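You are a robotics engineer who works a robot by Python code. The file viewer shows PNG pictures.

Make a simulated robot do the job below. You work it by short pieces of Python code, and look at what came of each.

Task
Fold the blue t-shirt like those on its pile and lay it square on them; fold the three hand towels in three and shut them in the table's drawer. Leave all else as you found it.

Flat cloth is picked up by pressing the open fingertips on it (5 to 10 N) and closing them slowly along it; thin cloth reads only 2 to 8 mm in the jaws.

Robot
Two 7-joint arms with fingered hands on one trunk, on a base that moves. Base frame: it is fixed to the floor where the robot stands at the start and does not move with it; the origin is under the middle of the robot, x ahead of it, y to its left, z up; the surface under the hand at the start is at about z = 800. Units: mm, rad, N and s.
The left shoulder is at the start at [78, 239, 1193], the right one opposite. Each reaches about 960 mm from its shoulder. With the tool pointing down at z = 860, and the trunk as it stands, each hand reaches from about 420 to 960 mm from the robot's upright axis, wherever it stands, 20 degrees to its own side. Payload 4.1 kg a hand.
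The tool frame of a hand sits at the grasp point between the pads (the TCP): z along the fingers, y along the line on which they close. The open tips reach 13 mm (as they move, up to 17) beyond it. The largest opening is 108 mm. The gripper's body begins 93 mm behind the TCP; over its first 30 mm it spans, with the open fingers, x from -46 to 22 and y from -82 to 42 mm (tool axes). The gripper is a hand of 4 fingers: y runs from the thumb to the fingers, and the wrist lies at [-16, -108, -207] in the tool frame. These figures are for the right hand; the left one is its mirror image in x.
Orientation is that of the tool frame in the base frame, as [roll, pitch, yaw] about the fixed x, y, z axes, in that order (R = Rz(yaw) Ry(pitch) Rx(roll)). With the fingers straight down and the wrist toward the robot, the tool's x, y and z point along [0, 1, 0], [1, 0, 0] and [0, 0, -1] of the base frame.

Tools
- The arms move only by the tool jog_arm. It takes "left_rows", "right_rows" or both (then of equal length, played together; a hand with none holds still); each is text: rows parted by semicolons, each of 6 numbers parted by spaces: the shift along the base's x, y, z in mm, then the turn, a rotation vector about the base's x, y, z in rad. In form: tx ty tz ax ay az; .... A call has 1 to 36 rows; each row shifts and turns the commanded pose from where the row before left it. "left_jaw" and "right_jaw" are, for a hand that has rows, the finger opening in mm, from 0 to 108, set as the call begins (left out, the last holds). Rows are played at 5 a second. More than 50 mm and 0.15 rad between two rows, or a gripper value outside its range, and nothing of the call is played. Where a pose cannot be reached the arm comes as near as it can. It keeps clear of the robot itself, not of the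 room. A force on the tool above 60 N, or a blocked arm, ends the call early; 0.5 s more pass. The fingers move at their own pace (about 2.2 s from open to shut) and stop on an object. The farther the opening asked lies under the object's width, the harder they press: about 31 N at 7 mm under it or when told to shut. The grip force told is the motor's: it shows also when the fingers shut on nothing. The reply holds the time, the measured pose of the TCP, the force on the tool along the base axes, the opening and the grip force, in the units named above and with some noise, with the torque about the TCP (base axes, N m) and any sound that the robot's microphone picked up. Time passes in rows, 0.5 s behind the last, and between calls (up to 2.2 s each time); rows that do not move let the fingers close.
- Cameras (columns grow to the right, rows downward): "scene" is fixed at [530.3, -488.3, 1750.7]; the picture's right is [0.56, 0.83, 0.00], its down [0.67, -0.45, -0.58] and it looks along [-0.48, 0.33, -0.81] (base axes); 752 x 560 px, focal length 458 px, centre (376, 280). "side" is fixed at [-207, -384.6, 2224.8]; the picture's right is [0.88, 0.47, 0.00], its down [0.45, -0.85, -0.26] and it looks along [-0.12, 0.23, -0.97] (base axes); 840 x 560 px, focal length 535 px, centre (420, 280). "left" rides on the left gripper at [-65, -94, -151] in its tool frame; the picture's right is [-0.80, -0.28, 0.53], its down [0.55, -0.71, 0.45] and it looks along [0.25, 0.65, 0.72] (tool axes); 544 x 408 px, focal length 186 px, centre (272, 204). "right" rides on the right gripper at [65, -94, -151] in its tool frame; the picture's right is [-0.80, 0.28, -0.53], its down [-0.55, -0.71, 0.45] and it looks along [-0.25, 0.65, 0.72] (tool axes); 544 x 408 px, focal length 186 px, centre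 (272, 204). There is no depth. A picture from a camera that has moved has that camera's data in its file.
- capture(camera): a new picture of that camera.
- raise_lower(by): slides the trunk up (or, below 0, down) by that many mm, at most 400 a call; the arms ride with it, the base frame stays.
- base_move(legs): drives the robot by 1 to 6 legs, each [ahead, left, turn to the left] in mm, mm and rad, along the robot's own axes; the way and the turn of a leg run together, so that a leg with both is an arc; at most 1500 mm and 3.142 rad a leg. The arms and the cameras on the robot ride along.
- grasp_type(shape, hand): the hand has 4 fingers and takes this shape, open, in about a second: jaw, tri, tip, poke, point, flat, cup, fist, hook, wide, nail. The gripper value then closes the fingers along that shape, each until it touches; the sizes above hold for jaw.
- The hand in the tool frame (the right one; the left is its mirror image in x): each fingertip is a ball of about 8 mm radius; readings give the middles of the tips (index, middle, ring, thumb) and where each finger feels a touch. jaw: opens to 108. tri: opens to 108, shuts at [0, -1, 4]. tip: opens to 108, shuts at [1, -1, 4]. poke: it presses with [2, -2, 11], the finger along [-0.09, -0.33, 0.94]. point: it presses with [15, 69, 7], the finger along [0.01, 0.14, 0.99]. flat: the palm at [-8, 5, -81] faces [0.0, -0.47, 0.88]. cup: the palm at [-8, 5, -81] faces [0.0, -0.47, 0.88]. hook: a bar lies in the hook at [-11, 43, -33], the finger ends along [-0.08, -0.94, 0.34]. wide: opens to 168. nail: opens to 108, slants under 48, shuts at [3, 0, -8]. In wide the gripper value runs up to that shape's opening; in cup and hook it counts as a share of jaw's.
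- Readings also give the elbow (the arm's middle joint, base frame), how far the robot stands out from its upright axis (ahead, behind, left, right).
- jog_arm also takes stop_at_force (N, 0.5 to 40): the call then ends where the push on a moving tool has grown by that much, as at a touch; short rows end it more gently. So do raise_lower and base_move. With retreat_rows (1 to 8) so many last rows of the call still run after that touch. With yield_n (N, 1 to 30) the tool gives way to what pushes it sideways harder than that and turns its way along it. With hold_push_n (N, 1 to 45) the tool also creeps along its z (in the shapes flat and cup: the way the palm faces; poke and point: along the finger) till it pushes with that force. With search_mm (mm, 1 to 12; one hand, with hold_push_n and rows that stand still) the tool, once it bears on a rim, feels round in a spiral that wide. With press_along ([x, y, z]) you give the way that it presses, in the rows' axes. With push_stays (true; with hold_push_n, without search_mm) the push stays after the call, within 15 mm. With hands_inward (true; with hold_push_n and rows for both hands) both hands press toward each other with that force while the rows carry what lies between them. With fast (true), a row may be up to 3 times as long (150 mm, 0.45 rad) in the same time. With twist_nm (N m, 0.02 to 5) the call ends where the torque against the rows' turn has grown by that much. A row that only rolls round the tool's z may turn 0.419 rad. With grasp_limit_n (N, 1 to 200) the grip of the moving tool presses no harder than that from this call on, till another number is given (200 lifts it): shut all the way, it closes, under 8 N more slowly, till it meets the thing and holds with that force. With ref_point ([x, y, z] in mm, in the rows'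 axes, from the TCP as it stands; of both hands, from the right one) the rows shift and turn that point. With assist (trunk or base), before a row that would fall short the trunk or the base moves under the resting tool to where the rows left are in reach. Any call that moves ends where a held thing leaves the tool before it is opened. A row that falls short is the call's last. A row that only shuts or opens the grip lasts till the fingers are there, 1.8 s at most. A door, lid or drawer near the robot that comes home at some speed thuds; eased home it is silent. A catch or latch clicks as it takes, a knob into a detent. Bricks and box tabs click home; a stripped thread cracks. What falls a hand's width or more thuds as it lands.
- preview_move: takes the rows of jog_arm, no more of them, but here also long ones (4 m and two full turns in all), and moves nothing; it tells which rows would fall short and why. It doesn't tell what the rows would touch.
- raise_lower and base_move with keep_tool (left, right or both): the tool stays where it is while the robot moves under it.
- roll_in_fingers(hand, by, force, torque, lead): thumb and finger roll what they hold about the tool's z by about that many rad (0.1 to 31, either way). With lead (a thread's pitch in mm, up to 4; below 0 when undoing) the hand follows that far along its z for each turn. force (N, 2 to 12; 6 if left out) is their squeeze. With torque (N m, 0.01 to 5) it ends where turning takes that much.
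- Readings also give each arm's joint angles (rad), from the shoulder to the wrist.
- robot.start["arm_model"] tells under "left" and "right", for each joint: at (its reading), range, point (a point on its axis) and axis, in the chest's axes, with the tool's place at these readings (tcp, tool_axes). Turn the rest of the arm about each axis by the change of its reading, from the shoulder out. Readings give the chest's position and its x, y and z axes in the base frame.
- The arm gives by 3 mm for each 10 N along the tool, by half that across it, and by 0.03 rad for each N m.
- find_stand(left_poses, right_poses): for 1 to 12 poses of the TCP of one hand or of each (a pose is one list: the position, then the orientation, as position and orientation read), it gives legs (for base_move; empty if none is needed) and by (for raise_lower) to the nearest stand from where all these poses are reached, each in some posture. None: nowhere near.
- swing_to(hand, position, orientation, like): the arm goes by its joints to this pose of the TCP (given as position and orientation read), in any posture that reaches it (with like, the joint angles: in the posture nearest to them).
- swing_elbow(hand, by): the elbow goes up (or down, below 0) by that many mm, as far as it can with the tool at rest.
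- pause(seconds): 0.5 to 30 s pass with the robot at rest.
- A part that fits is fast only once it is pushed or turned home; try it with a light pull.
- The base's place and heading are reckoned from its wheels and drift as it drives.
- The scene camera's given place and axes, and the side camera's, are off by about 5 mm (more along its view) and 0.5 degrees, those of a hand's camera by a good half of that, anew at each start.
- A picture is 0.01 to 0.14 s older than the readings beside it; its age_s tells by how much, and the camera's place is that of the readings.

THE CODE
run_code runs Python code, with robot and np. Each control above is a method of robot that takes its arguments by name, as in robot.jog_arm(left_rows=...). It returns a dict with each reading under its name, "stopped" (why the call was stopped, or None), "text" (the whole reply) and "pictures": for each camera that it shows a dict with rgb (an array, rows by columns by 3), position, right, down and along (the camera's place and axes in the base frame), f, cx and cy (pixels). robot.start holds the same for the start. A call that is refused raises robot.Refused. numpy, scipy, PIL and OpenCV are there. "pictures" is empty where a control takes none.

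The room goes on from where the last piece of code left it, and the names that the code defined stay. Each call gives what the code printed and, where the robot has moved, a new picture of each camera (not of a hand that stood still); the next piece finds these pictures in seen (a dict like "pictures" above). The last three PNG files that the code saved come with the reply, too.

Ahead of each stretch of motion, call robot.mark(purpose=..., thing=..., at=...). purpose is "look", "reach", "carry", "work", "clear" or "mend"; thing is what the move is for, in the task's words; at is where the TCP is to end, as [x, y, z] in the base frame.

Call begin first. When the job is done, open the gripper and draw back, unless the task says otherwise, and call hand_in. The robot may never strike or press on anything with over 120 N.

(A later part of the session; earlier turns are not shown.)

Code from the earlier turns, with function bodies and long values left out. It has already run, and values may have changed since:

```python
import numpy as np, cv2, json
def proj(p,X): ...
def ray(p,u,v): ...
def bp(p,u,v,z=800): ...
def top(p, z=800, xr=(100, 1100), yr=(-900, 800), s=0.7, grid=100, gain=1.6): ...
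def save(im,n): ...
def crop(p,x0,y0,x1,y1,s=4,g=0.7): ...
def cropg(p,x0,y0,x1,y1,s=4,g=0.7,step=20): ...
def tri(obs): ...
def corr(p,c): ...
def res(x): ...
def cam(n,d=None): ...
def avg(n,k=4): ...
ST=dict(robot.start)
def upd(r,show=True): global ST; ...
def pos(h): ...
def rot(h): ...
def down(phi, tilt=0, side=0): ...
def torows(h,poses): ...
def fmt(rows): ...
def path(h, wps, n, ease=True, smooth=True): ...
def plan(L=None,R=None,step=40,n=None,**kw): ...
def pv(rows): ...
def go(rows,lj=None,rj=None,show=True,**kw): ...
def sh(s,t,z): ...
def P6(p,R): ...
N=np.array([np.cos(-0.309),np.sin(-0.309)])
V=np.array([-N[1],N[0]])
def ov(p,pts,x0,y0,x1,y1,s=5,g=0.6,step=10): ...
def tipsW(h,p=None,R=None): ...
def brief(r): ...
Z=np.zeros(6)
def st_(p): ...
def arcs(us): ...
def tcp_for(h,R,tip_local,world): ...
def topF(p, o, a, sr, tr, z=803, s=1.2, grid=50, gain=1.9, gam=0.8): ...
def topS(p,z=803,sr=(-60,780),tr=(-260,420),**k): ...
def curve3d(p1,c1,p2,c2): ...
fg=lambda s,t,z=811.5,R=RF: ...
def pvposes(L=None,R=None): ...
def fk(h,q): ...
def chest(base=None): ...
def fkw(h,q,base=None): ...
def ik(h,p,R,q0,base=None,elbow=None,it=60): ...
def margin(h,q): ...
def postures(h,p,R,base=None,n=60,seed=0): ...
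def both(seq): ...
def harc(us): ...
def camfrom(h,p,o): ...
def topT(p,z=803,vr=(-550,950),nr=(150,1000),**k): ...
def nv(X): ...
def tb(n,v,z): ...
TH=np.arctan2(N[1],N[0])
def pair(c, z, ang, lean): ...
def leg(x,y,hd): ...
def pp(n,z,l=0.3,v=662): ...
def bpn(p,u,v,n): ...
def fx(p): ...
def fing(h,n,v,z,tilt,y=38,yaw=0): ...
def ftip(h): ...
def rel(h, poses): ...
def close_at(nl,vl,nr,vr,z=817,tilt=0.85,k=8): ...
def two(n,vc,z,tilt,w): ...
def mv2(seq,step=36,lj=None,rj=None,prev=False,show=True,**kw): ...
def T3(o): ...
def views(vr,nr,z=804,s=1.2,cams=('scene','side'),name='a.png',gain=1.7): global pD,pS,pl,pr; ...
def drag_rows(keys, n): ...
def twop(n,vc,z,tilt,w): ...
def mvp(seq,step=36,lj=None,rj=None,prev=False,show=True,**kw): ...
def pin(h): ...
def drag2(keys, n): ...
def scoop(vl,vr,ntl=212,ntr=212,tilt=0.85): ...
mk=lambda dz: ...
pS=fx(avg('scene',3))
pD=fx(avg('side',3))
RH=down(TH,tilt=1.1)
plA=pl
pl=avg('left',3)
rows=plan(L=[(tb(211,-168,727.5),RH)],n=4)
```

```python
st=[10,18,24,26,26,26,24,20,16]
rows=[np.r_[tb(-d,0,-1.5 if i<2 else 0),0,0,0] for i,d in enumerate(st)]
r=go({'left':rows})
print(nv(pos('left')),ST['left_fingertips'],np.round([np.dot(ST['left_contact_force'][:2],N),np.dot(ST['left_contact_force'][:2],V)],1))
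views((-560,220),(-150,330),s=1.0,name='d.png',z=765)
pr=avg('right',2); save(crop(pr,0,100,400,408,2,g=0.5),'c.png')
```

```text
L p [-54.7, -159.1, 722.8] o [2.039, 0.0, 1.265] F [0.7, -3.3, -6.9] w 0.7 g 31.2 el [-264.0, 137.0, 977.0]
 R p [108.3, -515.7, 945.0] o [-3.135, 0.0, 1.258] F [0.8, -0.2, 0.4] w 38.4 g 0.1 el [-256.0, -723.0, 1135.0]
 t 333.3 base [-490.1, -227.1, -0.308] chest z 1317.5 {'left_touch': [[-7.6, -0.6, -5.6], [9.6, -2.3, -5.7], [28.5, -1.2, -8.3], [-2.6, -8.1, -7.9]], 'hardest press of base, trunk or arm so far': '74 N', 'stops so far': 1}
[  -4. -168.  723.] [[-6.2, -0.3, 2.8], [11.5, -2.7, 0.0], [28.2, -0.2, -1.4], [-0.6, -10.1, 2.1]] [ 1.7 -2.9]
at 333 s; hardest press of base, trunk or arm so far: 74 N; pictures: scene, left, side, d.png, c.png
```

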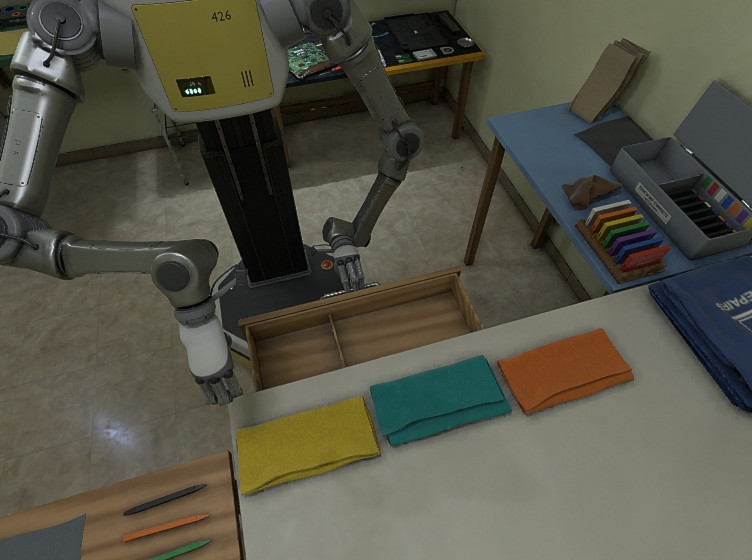

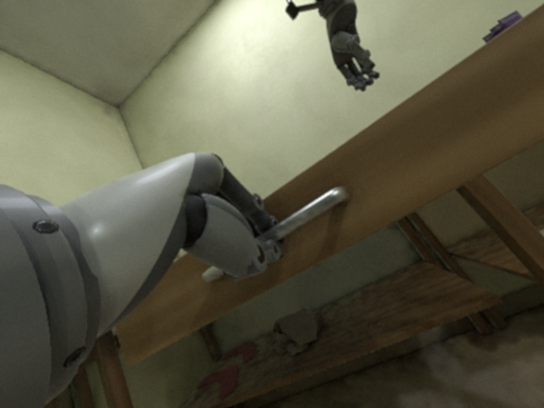

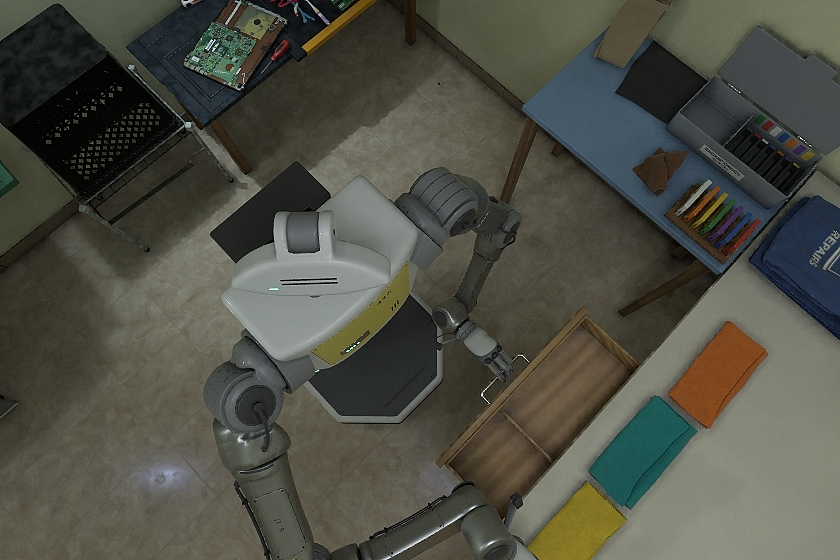

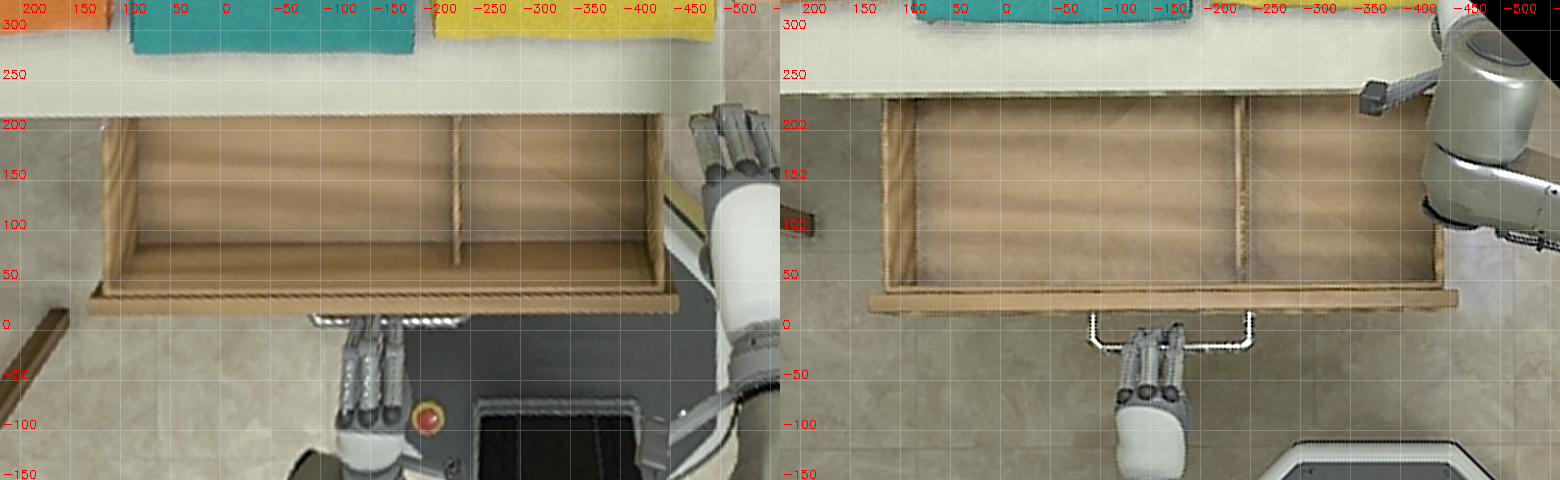

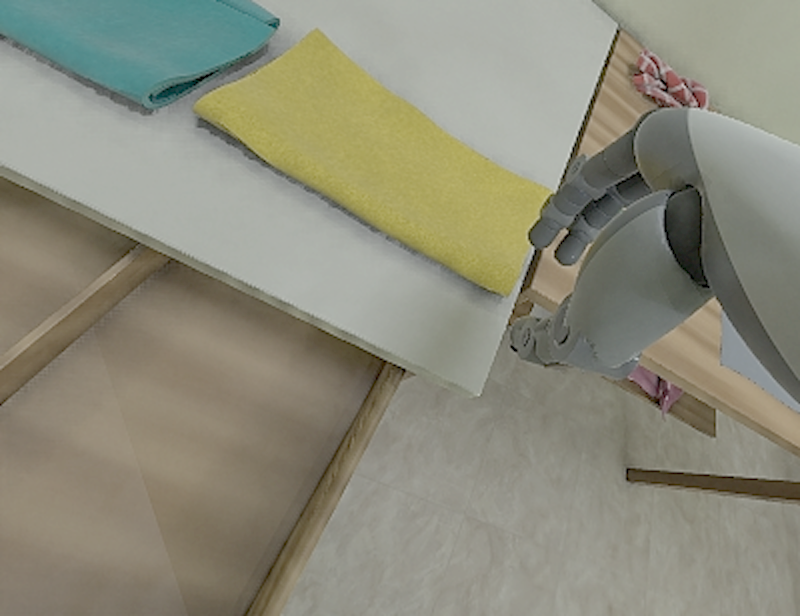

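```python
r=go({'left':[np.r_[tb(-10,0,0),0,0,0]]*14},stop_at_force=9)
print(nv(pos('left')),ST['left_fingertips'],np.round([np.dot(ST['left_contact_force'][:2],N),np.dot(ST['left_contact_force'][:2],V)],1))
views((-560,220),(-200,330),s=1.0,name='d.png',z=765)
```

```text
L p [-186.1, -117.4, 722.4] o [2.037, 0.0, 1.267] F [1.3, -3.0, -7.3] w 0.0 g 31.1 el [-334.0, 162.0, 979.0]
 R p [108.3, -516.0, 944.9] o [-3.135, 0.0, 1.258] F [0.2, 0.4, 0.6] w 38.4 g 0.0 el [-256.0, -723.0, 1135.0]
 t 339.4 base [-490.1, -227.1, -0.308] chest z 1317.6 {'left_touch': [[-9.4, 1.9, -12.8], None, [28.5, 0.5, -8.9], [-0.6, -8.1, -7.7]], 'hardest press of base, trunk or arm so far': '74 N', 'stops so far': 1}
[-142. -168.  722.] [[-8.1, -0.6, 2.4], [9.7, -3.0, 0.5], [27.1, -1.6, -1.0], [-0.4, -8.9, 1.5]] [ 2.2 -2.5]
at 339 s; hardest press of base, trunk or arm so far: 74 N; pictures: scene, left, side, d.png
```

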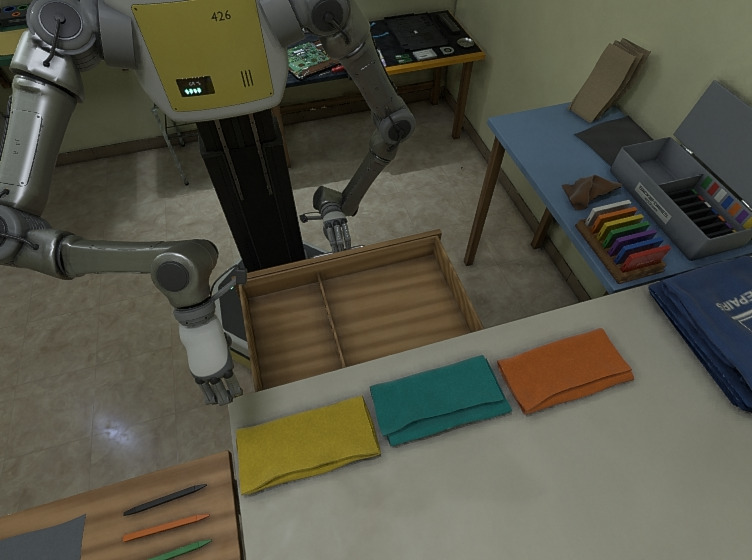

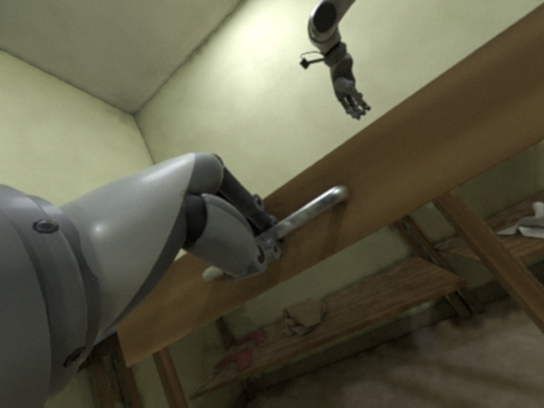

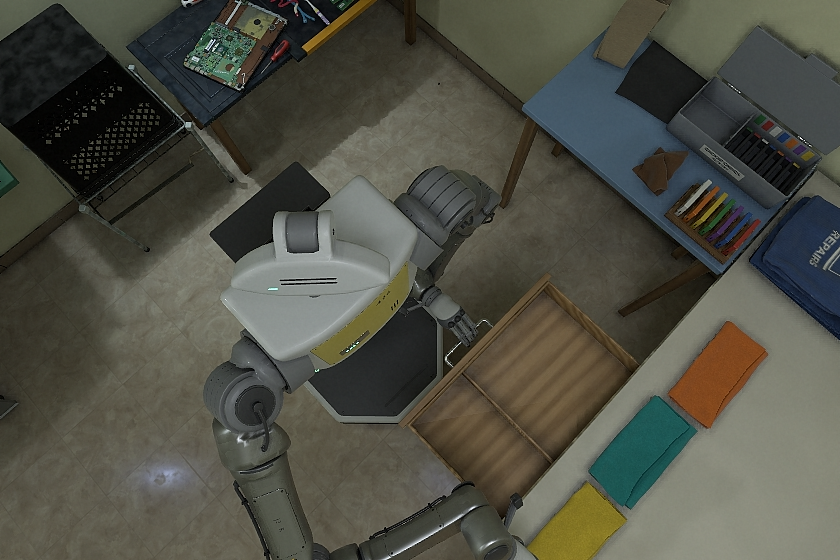

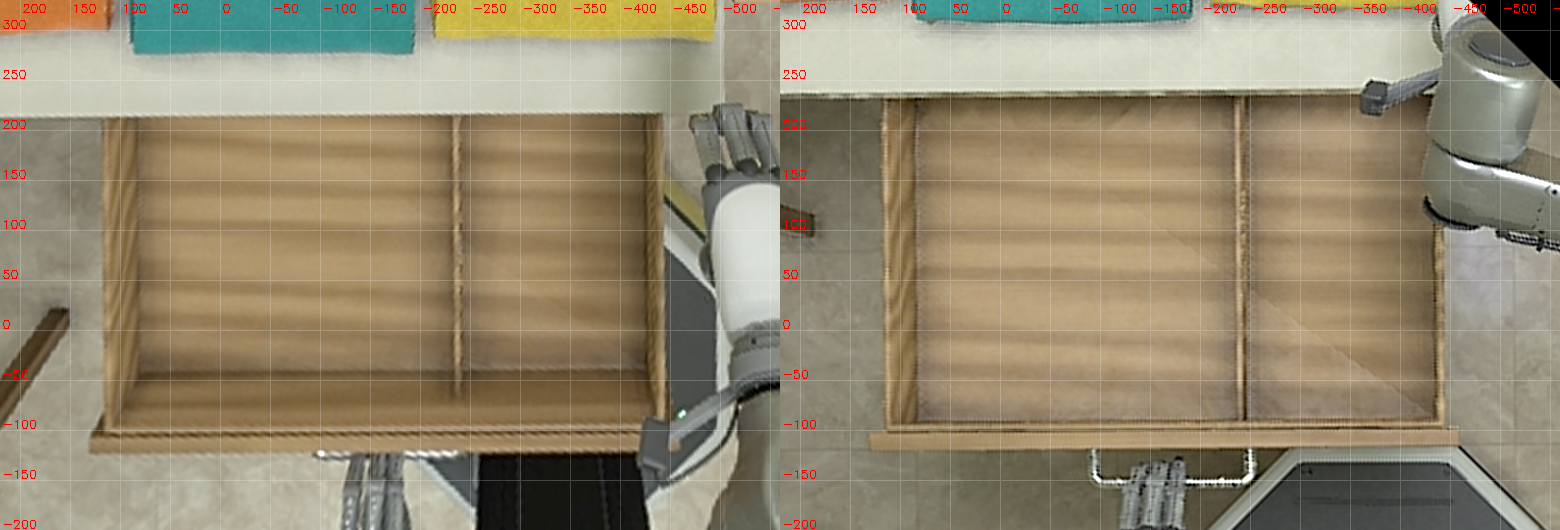

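```python
rows=[np.r_[tb(-10,0,0),0,0,0]]*11
print(robot.preview_move(left_rows=fmt(rows))['text'][:120])
r=go({'left':rows},stop_at_force=8)
print(nv(pos('left')),ST['left_fingertips'],np.round([np.dot(ST['left_contact_force'][:2],N),np.dot(ST['left_contact_force'][:2],V)],1))
views((-560,220),(-280,330),s=1.0,name='d.png',z=765)
```

```text
every row is in reach
left fingertips at the last pose, as now bent (base frame): [[-293.0, -92.0, 723.0], [-291.0, -74.
STOPPED: stopped in row 3 (left hand): the force on the tool changed by as much as was asked; the commanded pose now lies on the row's line, as far along as th
 L p [-194.9, -114.5, 721.9] o [2.033, 0.002, 1.268] F [1.2, -5.8, -4.7] w 0.0 g 30.4 el [-340.0, 162.0, 978.0]
 R p [108.1, -515.6, 944.9] o [-3.135, 0.0, 1.258] F [0.1, -0.6, 0.7] w 38.4 g 0.1 el [-256.0, -723.0, 1135.0]
 t 340.9 base [-490.2, -227.0, -0.308] chest z 1317.6 {'left_touch': [[-9.0, 1.4, -13.9], None, [27.8, 0.0, -9.8], [-0.8, -8.4, -8.2]], 'hardest press of base, trunk or arm so far': '74 N', 'stops so far': 1}
[-151. -168.  722.] [[-7.5, 0.4, 4.4], [9.7, -3.0, 0.5], [27.6, -2.6, -1.8], [-0.4, -8.9, 1.5]] [ 2.9 -5.2]
at 341 s; hardest press of base, trunk or arm so far: 74 N; pictures: scene, left, side, d.png
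```

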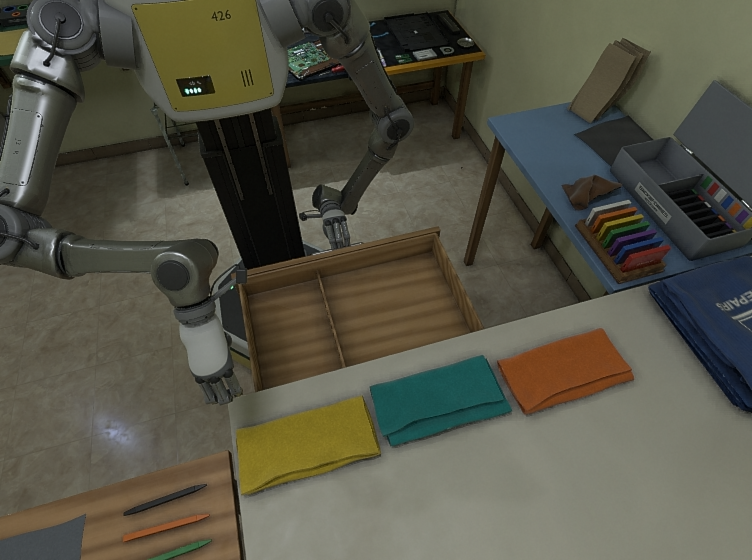

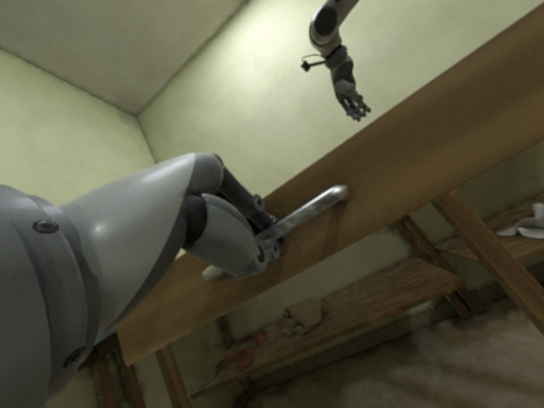

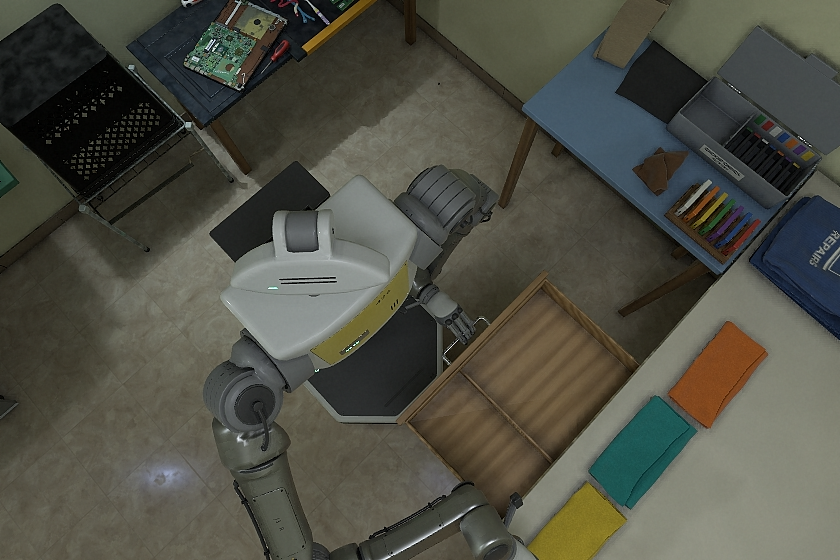

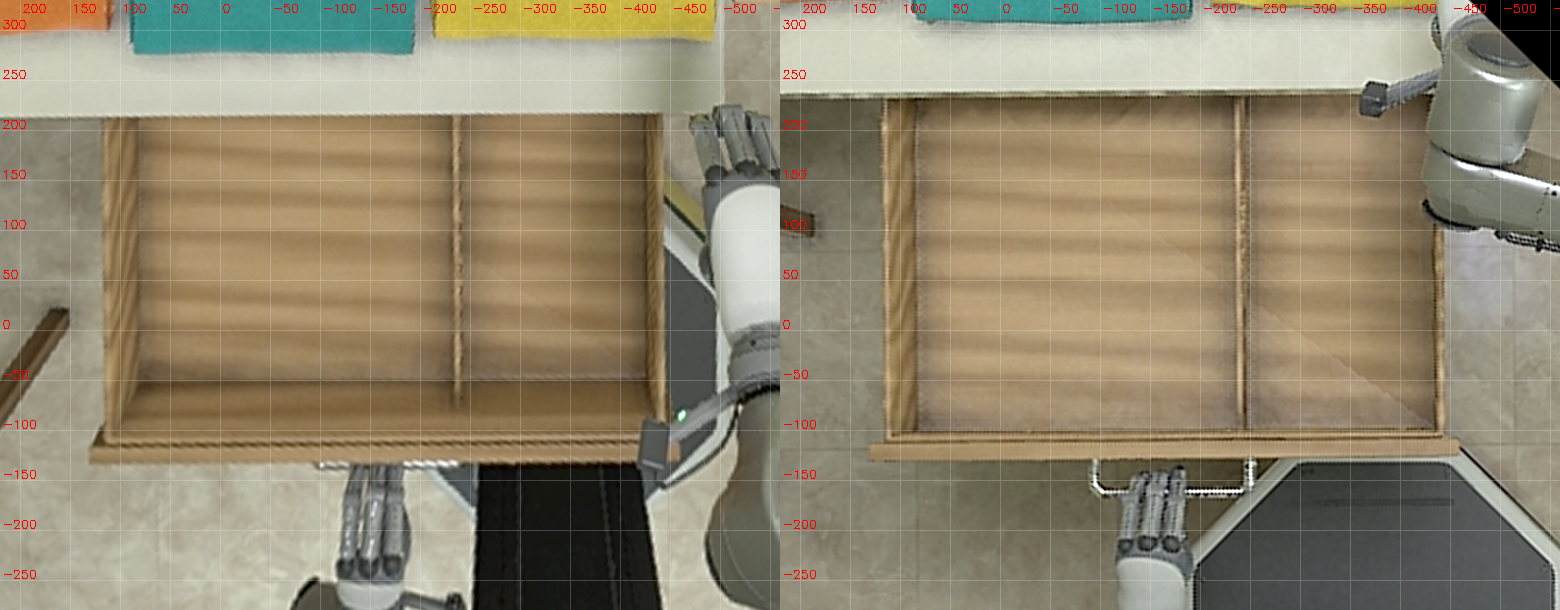

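```python
pr=avg('right',3)
save(np.hstack([topT(pr,z=815,vr=(-540,-100),nr=(220,480),s=2,gain=2.2),topT(pS,z=815,vr=(-540,-100),nr=(220,480),s=2)]),'c.png')
print('divider',[nv(bp(pr,u,v,z)).tolist() for z in(698,) for u,v in[(85,232),(10,296)]],[nv(bp(pr,u,v,z)).tolist() for z in(735,745,755) for u,v in[(70,225)]])
print('right wall',[nv(bp(pr,u,v,765)).tolist() for u,v in[(200,286),(140,400)]],'floor edge',nv(bp(pr,190,283,698)))
save(np.hstack([cropg(pS,230,220,500,400,3),cropg(pD,390,260,660,440,3)]),'d.png')
```

```text
divider [[243.0, -252.0, 698.0], [142.0, -251.0, 698.0]] [[236.0, -245.0, 735.0], [234.0, -249.0, 745.0], [232.0, -253.0, 755.0]]
right wall [[232.0, -446.0, 765.0], [103.0, -447.0, 765.0]] floor edge [ 243. -438.  698.]
at 341 s; hardest press of base, trunk or arm so far: 74 N; pictures: c.png, d.png
```

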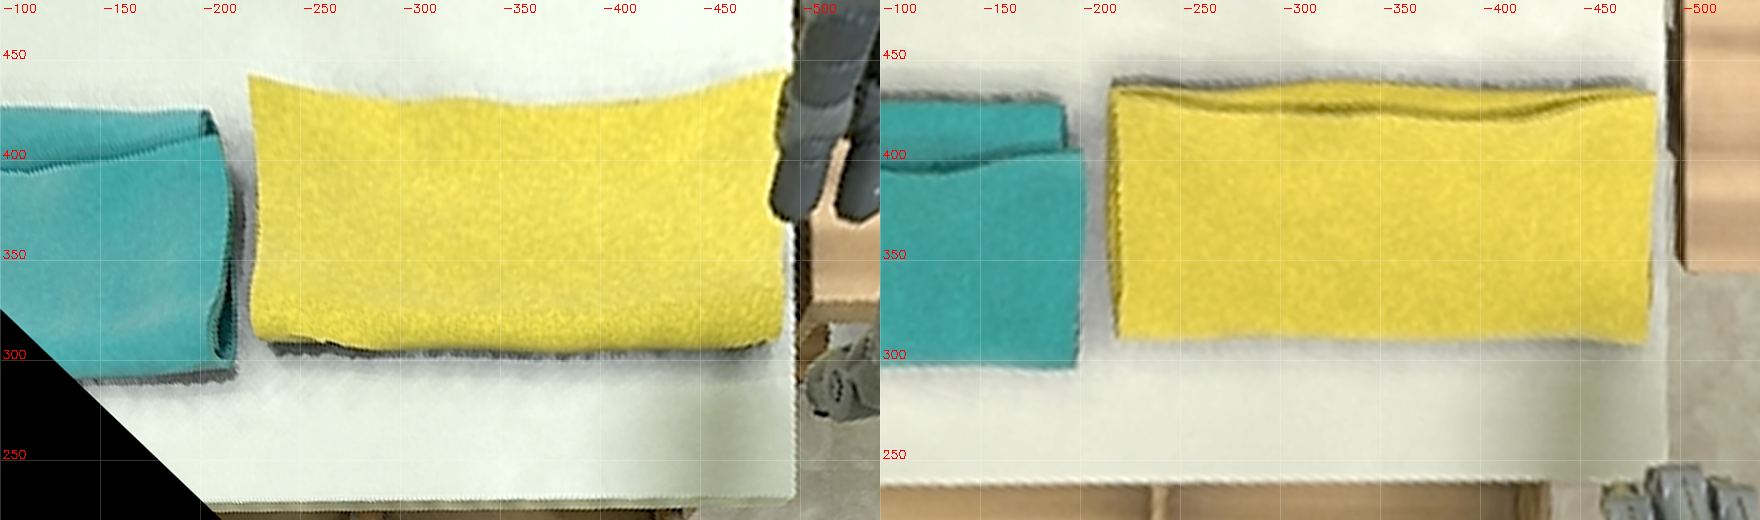

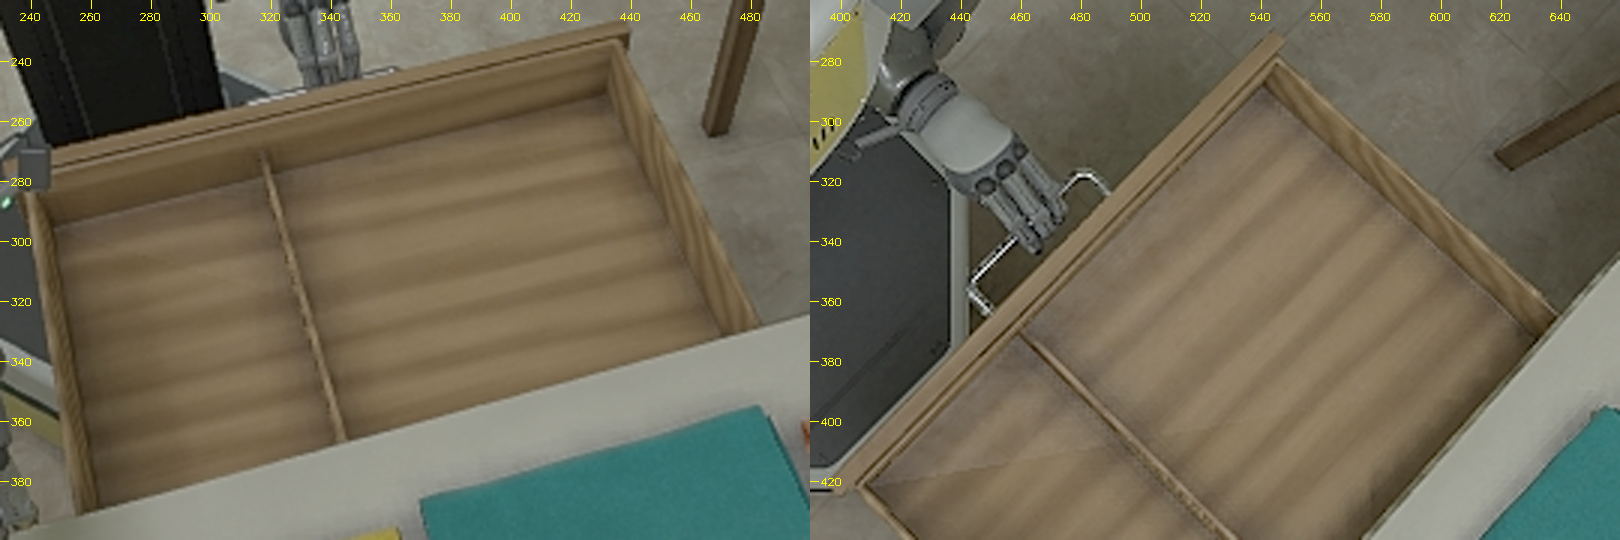

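```python
YO=32
def ff(h,n,v,z,t,yaw=0): return fing(h,n,v,z,t,y=YO,yaw=yaw)
VL,VR=-263,-449; NF=344
out=[np.r_[tb(0,0,0.5),0,0,0]]*3+[np.r_[tb(-6,0,3),0,0,0],np.r_[tb(-12,0,6),0,0,0],np.r_[tb(-14,0,9),0,0,0]]
robot.mark(purpose='clear',thing="table's drawer, handle",at=tb(-183,-168,741).round().tolist())
r=go({'left':out},lj=48)
L=[(tb(-185,-170,790),down(TH,tilt=0.95)),(tb(-120,-185,865),down(TH,tilt=0.65)),(tb(120,-230,895),down(TH,tilt=0.15)),ff('left',NF-15,VL,862,-0.15),ff('left',NF,VL,834,-0.15)]
R=[ff('right',NF-15,VR,862,-0.15),ff('right',NF,VR,834,-0.15)]
rows=plan(L=L,R=R,step=46)
t=robot.preview_move(**{h+'_rows':fmt(v) for h,v in rows.items()})['text']; print(len(rows['left']),t[:200])
print([nv(p).tolist() for p,_ in path('left',L,len(rows['left']))])
```

```text
L p [-226.4, -104.2, 744.4] o [2.046, 0.002, 1.269] F [-0.6, -2.6, 0.8] w 48.6 g 0.1 el [-353.0, 182.0, 990.0]
 R p [108.3, -516.0, 944.9] o [-3.135, 0.0, 1.258] F [-0.3, 1.0, 0.4] w 38.4 g 0.0 el [-256.0, -723.0, 1135.0]
 t 344.5 base [-490.1, -227.1, -0.308] chest z 1317.6 {'hardest press of base, trunk or arm so far': '74 N', 'stops so far': 1}
18 every row is in reach
left fingertips at the last pose, as now bent (base frame): [[245.0, -363.0, 834.0], [249.0, -345.0, 833.0], [256.0, -329.0, 837.0], [188.0, -333.0, 844.0]]
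right fingertips at t
[[-185.0, -169.0, 766.0], [-185.0, -170.0, 790.0], [-176.0, -173.0, 816.0], [-153.0, -178.0, 844.0], [-123.0, -184.0, 864.0], [-92.0, -191.0, 872.0], [-56.0, -198.0, 880.0], [-15.0, -205.0, 886.0], [28.0, -213.0, 891.0], [71.0, -221.0, 894.0], [112.0, -229.0, 895.0], [153.0, -236.0, 894.0], [194.0, -245.0, 892.0], [232.0, -253.0, 887.0], [264.0, -259.0, 882.0], [287.0, -262.0, 875.0], [303.0, -263.0, 865.0], [313.0, -263.0, 843.0]]
at 345 s; hardest press of base, trunk or arm so far: 74 N; pictures: scene, left, side
```

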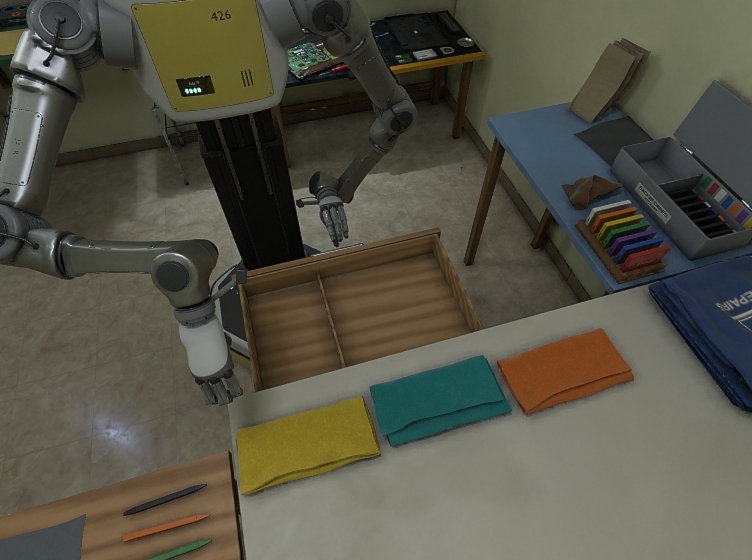

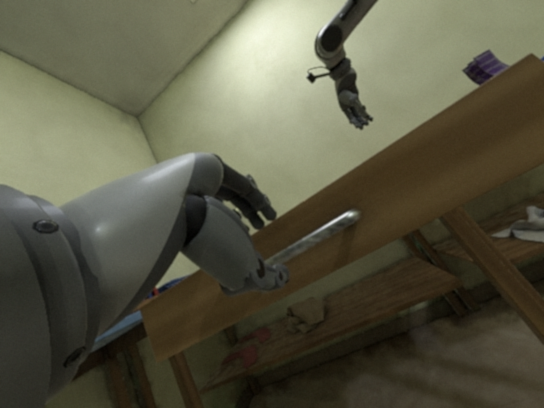

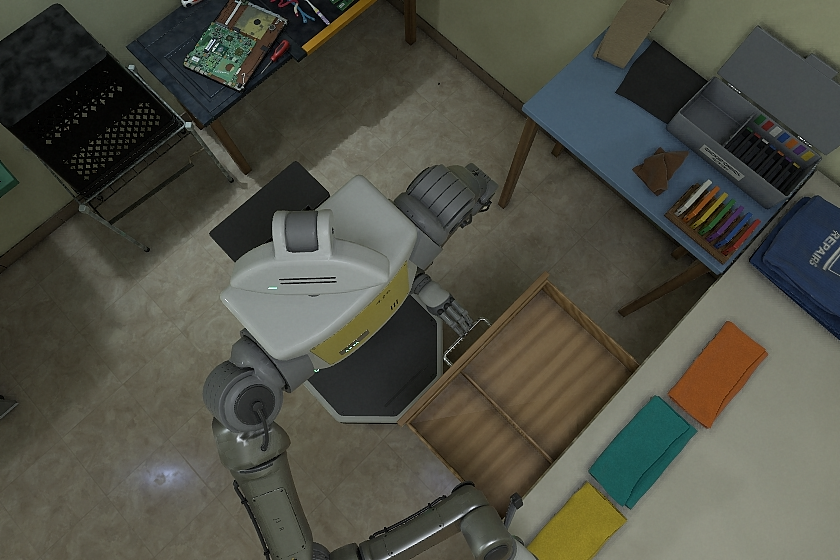

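```python
robot.mark(purpose='reach',thing='yellow hand towel, folded',at=ff('left',NF,VL,820,-0.15)[0].round().tolist())
r=go(rows,lj=48,rj=48)
rows=plan(L=[ff('left',NF,VL,812,-0.15)],R=[ff('right',NF,VR,812,-0.15)],n=5,ease=False)
r=go(rows,stop_at_force=5)
print(ftip('left'),ftip('right'))
pl=avg('left',2); pr=avg('right',2)
save(np.hstack([topT(pl,z=813,vr=(-540,-170),nr=(220,480),s=2,gain=1.6),topT(pr,z=813,vr=(-540,-170),nr=(220,480),s=2,gain=2.2)]),'c.png')
```

```text
L p [218.0, -346.3, 842.5] o [-2.988, 0.0, 1.262] F [-0.3, -0.2, -0.3] w 48.6 g 0.1 el [-27.0, -15.0, 1099.0]
 R p [160.9, -523.3, 843.6] o [-2.993, 0.0, 1.26] F [0.1, -1.1, -0.7] w 46.6 g 0.0 el [-222.0, -669.0, 1116.0]
 t 348.7 base [-490.1, -227.1, -0.308] chest z 1317.4 {'hardest press of base, trunk or arm so far': '74 N', 'stops so far': 1}
STOPPED: stopped in row 5 (left hand): the force on the tool changed by as much as was asked; the commanded pose now lies on the row's line, as far along as th
 L p [218.5, -345.2, 826.3] o [-3.0, 0.002, 1.262] F [0.8, -0.7, 4.6] w 47.6 g 0.0 el [-33.0, -17.0, 1091.0]
 R p [162.6, -522.9, 826.4] o [-2.998, 0.0, 1.26] F [0.1, 2.0, 3.8] w 47.3 g 0.0 el [-222.0, -660.0, 1108.0]
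 t 350.5 base [-490.1, -227.1, -0.308] chest z 1317.5 {'hardest press of base, trunk or arm so far': '74 N', 'stops so far': 1}
[ 343. -262.  817.] [ 344. -449.  819.]
at 350 s; hardest press of base, trunk or arm so far: 74 N; pictures: scene, right, left, side, c.png
```

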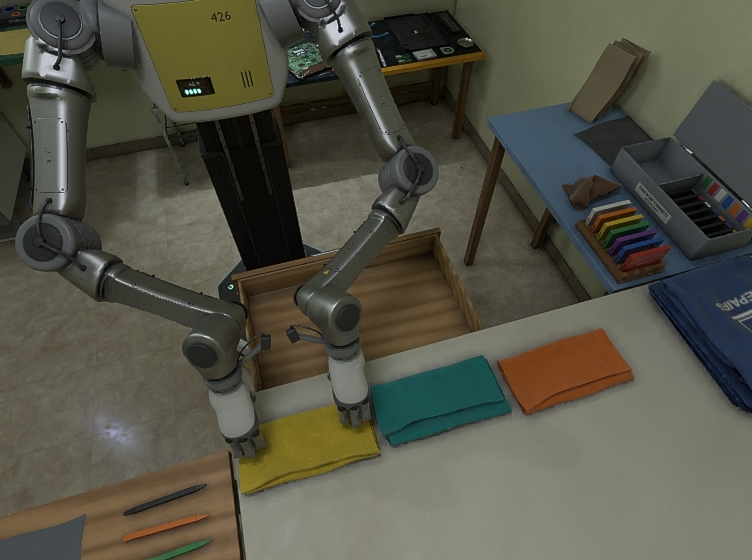

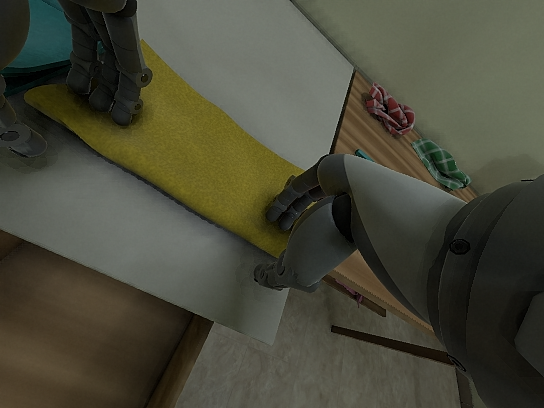

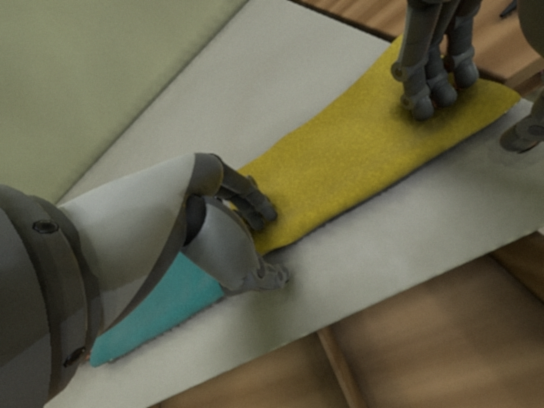

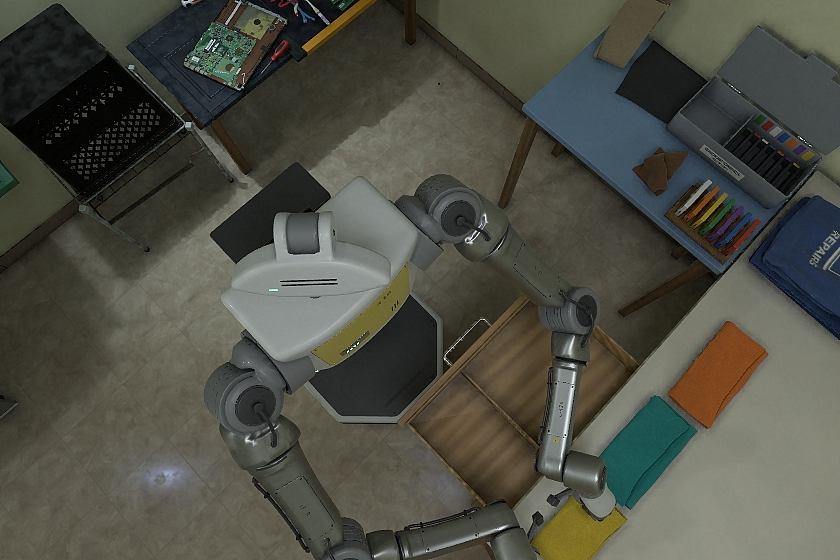

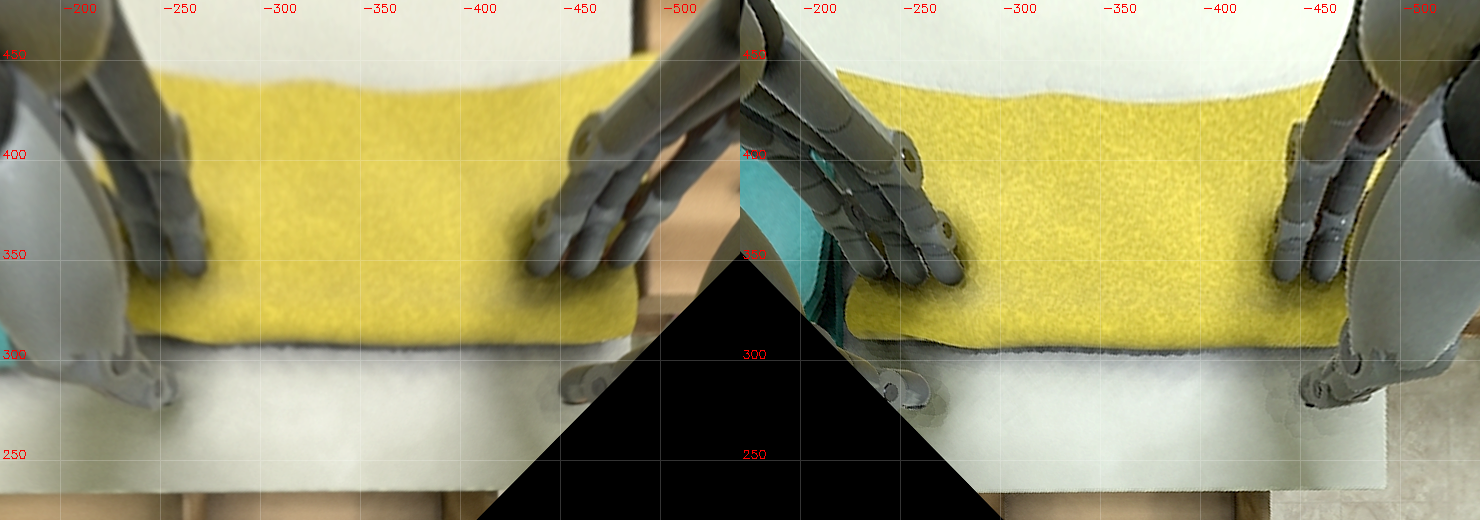

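```python
robot.mark(purpose='carry',thing='yellow hand towel, folded: draw it to the edge',at=ff('left',237,VL,818,-0.15)[0].round().tolist())
d=[np.r_[tb(-x,0,0),0,0,0] for x in(6,9,10)]
r=go({'left':d,'right':d})
views((-540,-170),(200,480),s=2,name='d.png',z=813,cams=('scene',))
pl=avg('left',2); pr=avg('right',2)
save(np.hstack([topT(pl,z=813,vr=(-540,-170),nr=(200,480),s=2,gain=1.6),topT(pr,z=813,vr=(-540,-170),nr=(200,480),s=2,gain=2.2)]),'c.png')
```

```text
L p [194.6, -337.8, 826.2] o [-3.002, 0.002, 1.262] F [-0.3, -1.1, 4.2] w 49.0 g 0.1 el [-41.0, 1.0, 1082.0]
 R p [138.1, -515.7, 826.1] o [-3.0, 0.0, 1.26] F [2.2, -0.2, 4.8] w 49.3 g 0.1 el [-238.0, -671.0, 1100.0]
 t 351.6 base [-490.1, -227.1, -0.308] chest z 1317.6 {'hardest press of base, trunk or arm so far': '74 N', 'stops so far': 1}
at 352 s; hardest press of base, trunk or arm so far: 74 N; pictures: scene, right, left, side, d.png, c.png
```

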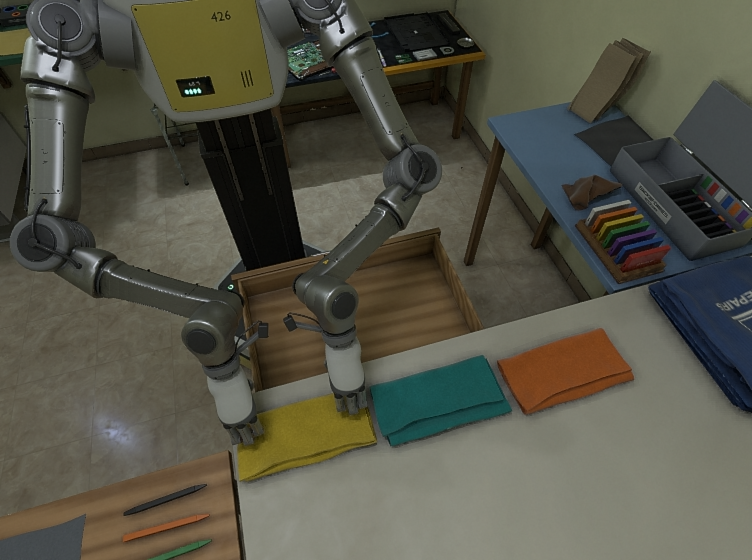

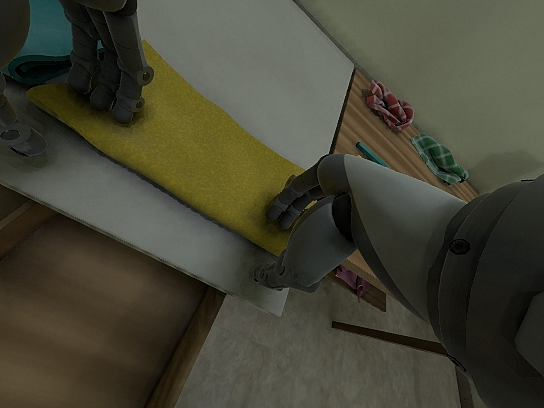

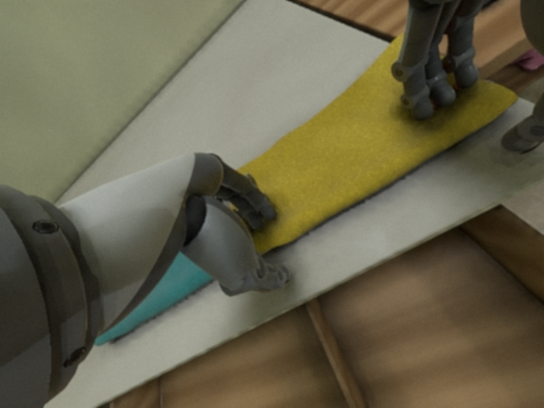

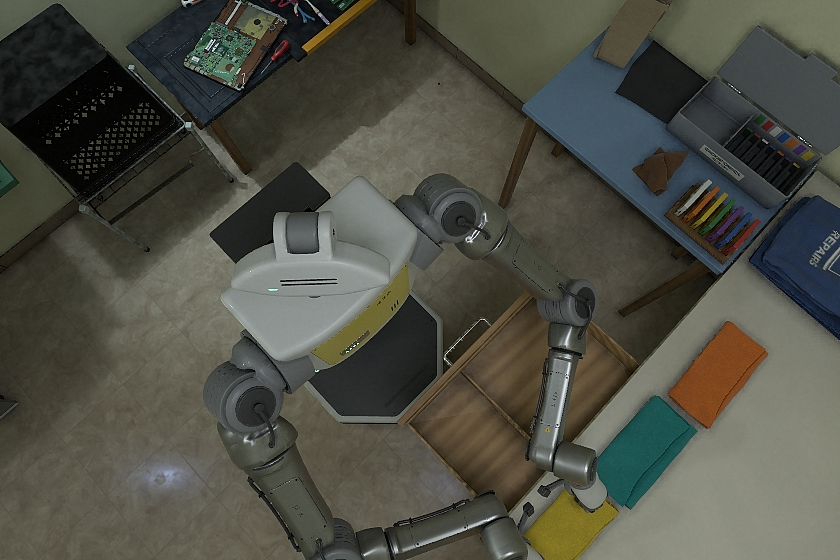

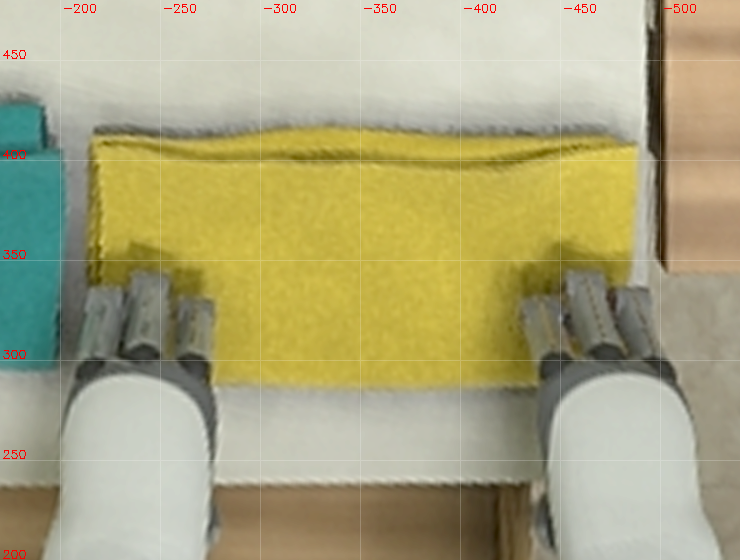

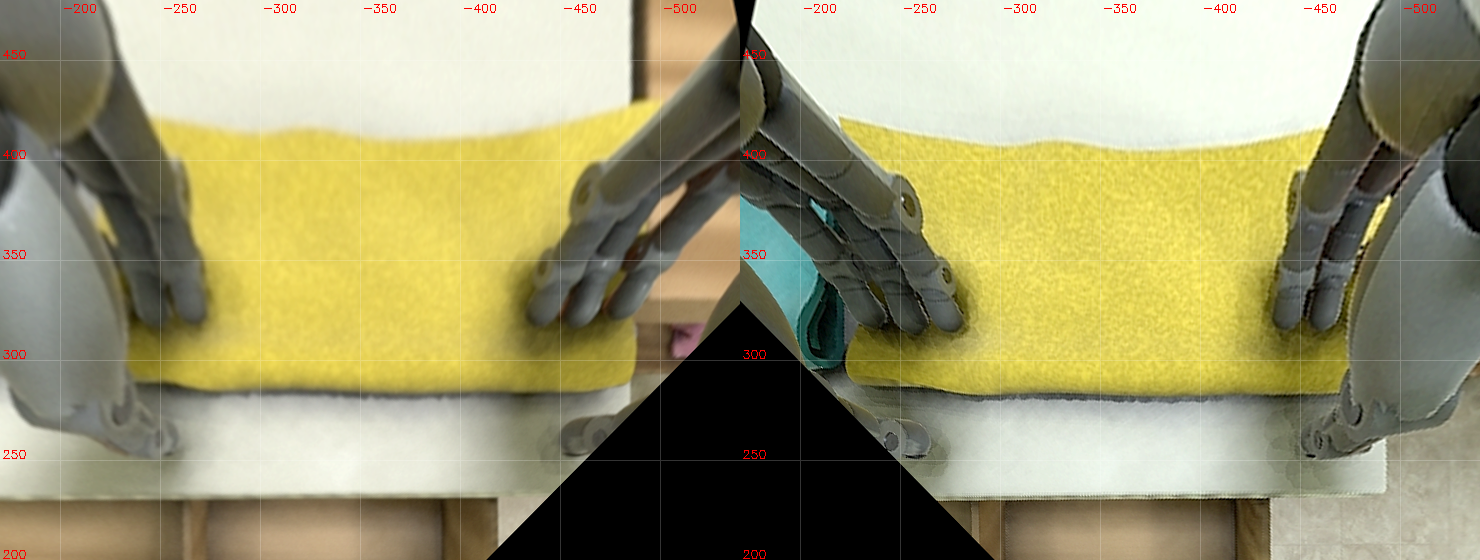

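```python
def tilt_rows(vl,vr):
    keys=[(238,827,-0.1),(238,831,0.03),(238,832,0.17),(239,832,0.31),(240,832,0.45),(242,832,0.59),(245,832,0.72),(249,832,0.82),(252,832,0.85)]
    return {h:torows(h,[ff(h,n,v,z,t) for n,z,t in keys]) for h,v in(('left',vl),('right',vr))}
def draw_rows(to=238):
    rows={}
    for h in('left','right'):
        D=ftip(h)[0]-to; k=max(3,int(np.ceil(D/18))); u=np.arange(k+1)/k; u=0.6*u+0.4*(1-np.cos(np.pi*u))/2
        rows[h]=(D,u)
    k=max(len(v[1]) for v in rows.values())-1; u=np.arange(k+1)/k; u=0.6*u+0.4*(1-np.cos(np.pi*u))/2
    return {h:[np.r_[tb(-D*x,0,0),0,0,0] for x in np.diff(u)] for h,(D,_) in rows.items()}
r=go(draw_rows())
print(ftip('left'),ftip('right'))
robot.mark(purpose='reach',thing='yellow hand towel, folded: its near fold',at=tb(222,VL,816).round().tolist())
r=go(tilt_rows(VL,VR))
print(nv(tipsW('left')[3]),nv(tipsW('right')[3]))
pl=avg('left',2); pr=avg('right',2)
save(np.hstack([cropg(pl,150,120,420,330,3),cropg(pr,124,120,394,330,3,g=0.55)]),'c.png')
views((-540,-170),(150,400),s=2,name='d.png',z=810)
```

```text
L p [117.7, -313.4, 825.9] o [-3.002, 0.002, 1.264] F [1.2, -0.9, 3.4] w 49.0 g 0.0 el [-69.0, 47.0, 1059.0]
 R p [60.9, -490.2, 826.3] o [-3.0, 0.0, 1.26] F [0.5, 0.6, 3.8] w 47.3 g 0.0 el [-283.0, -696.0, 1079.0]
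 t 353.1 base [-490.1, -227.1, -0.308] chest z 1317.7 {'hardest press of base, trunk or arm so far': '74 N', 'stops so far': 1}
[ 237. -262.  818.] [ 237. -449.  818.]
 L p [135.9, -320.3, 809.7] o [2.297, -0.005, 1.264] F [-0.3, -2.0, 1.7] w 47.9 g 0.0 el [-155.0, 61.0, 995.0]
 R p [79.2, -497.4, 809.1] o [2.304, 0.006, 1.261] F [-1.7, 2.7, -0.7] w 48.6 g 0.1 el [-356.0, -657.0, 1008.0]
 t 355.4 base [-490.1, -227.1, -0.308] chest z 1317.4 {'hardest press of base, trunk or arm so far': '74 N', 'stops so far': 1}
[ 208. -262.  783.] [ 207. -453.  783.]
at 355 s; hardest press of base, trunk or arm so far: 74 N; pictures: scene, right, left, side, c.png, d.png
```

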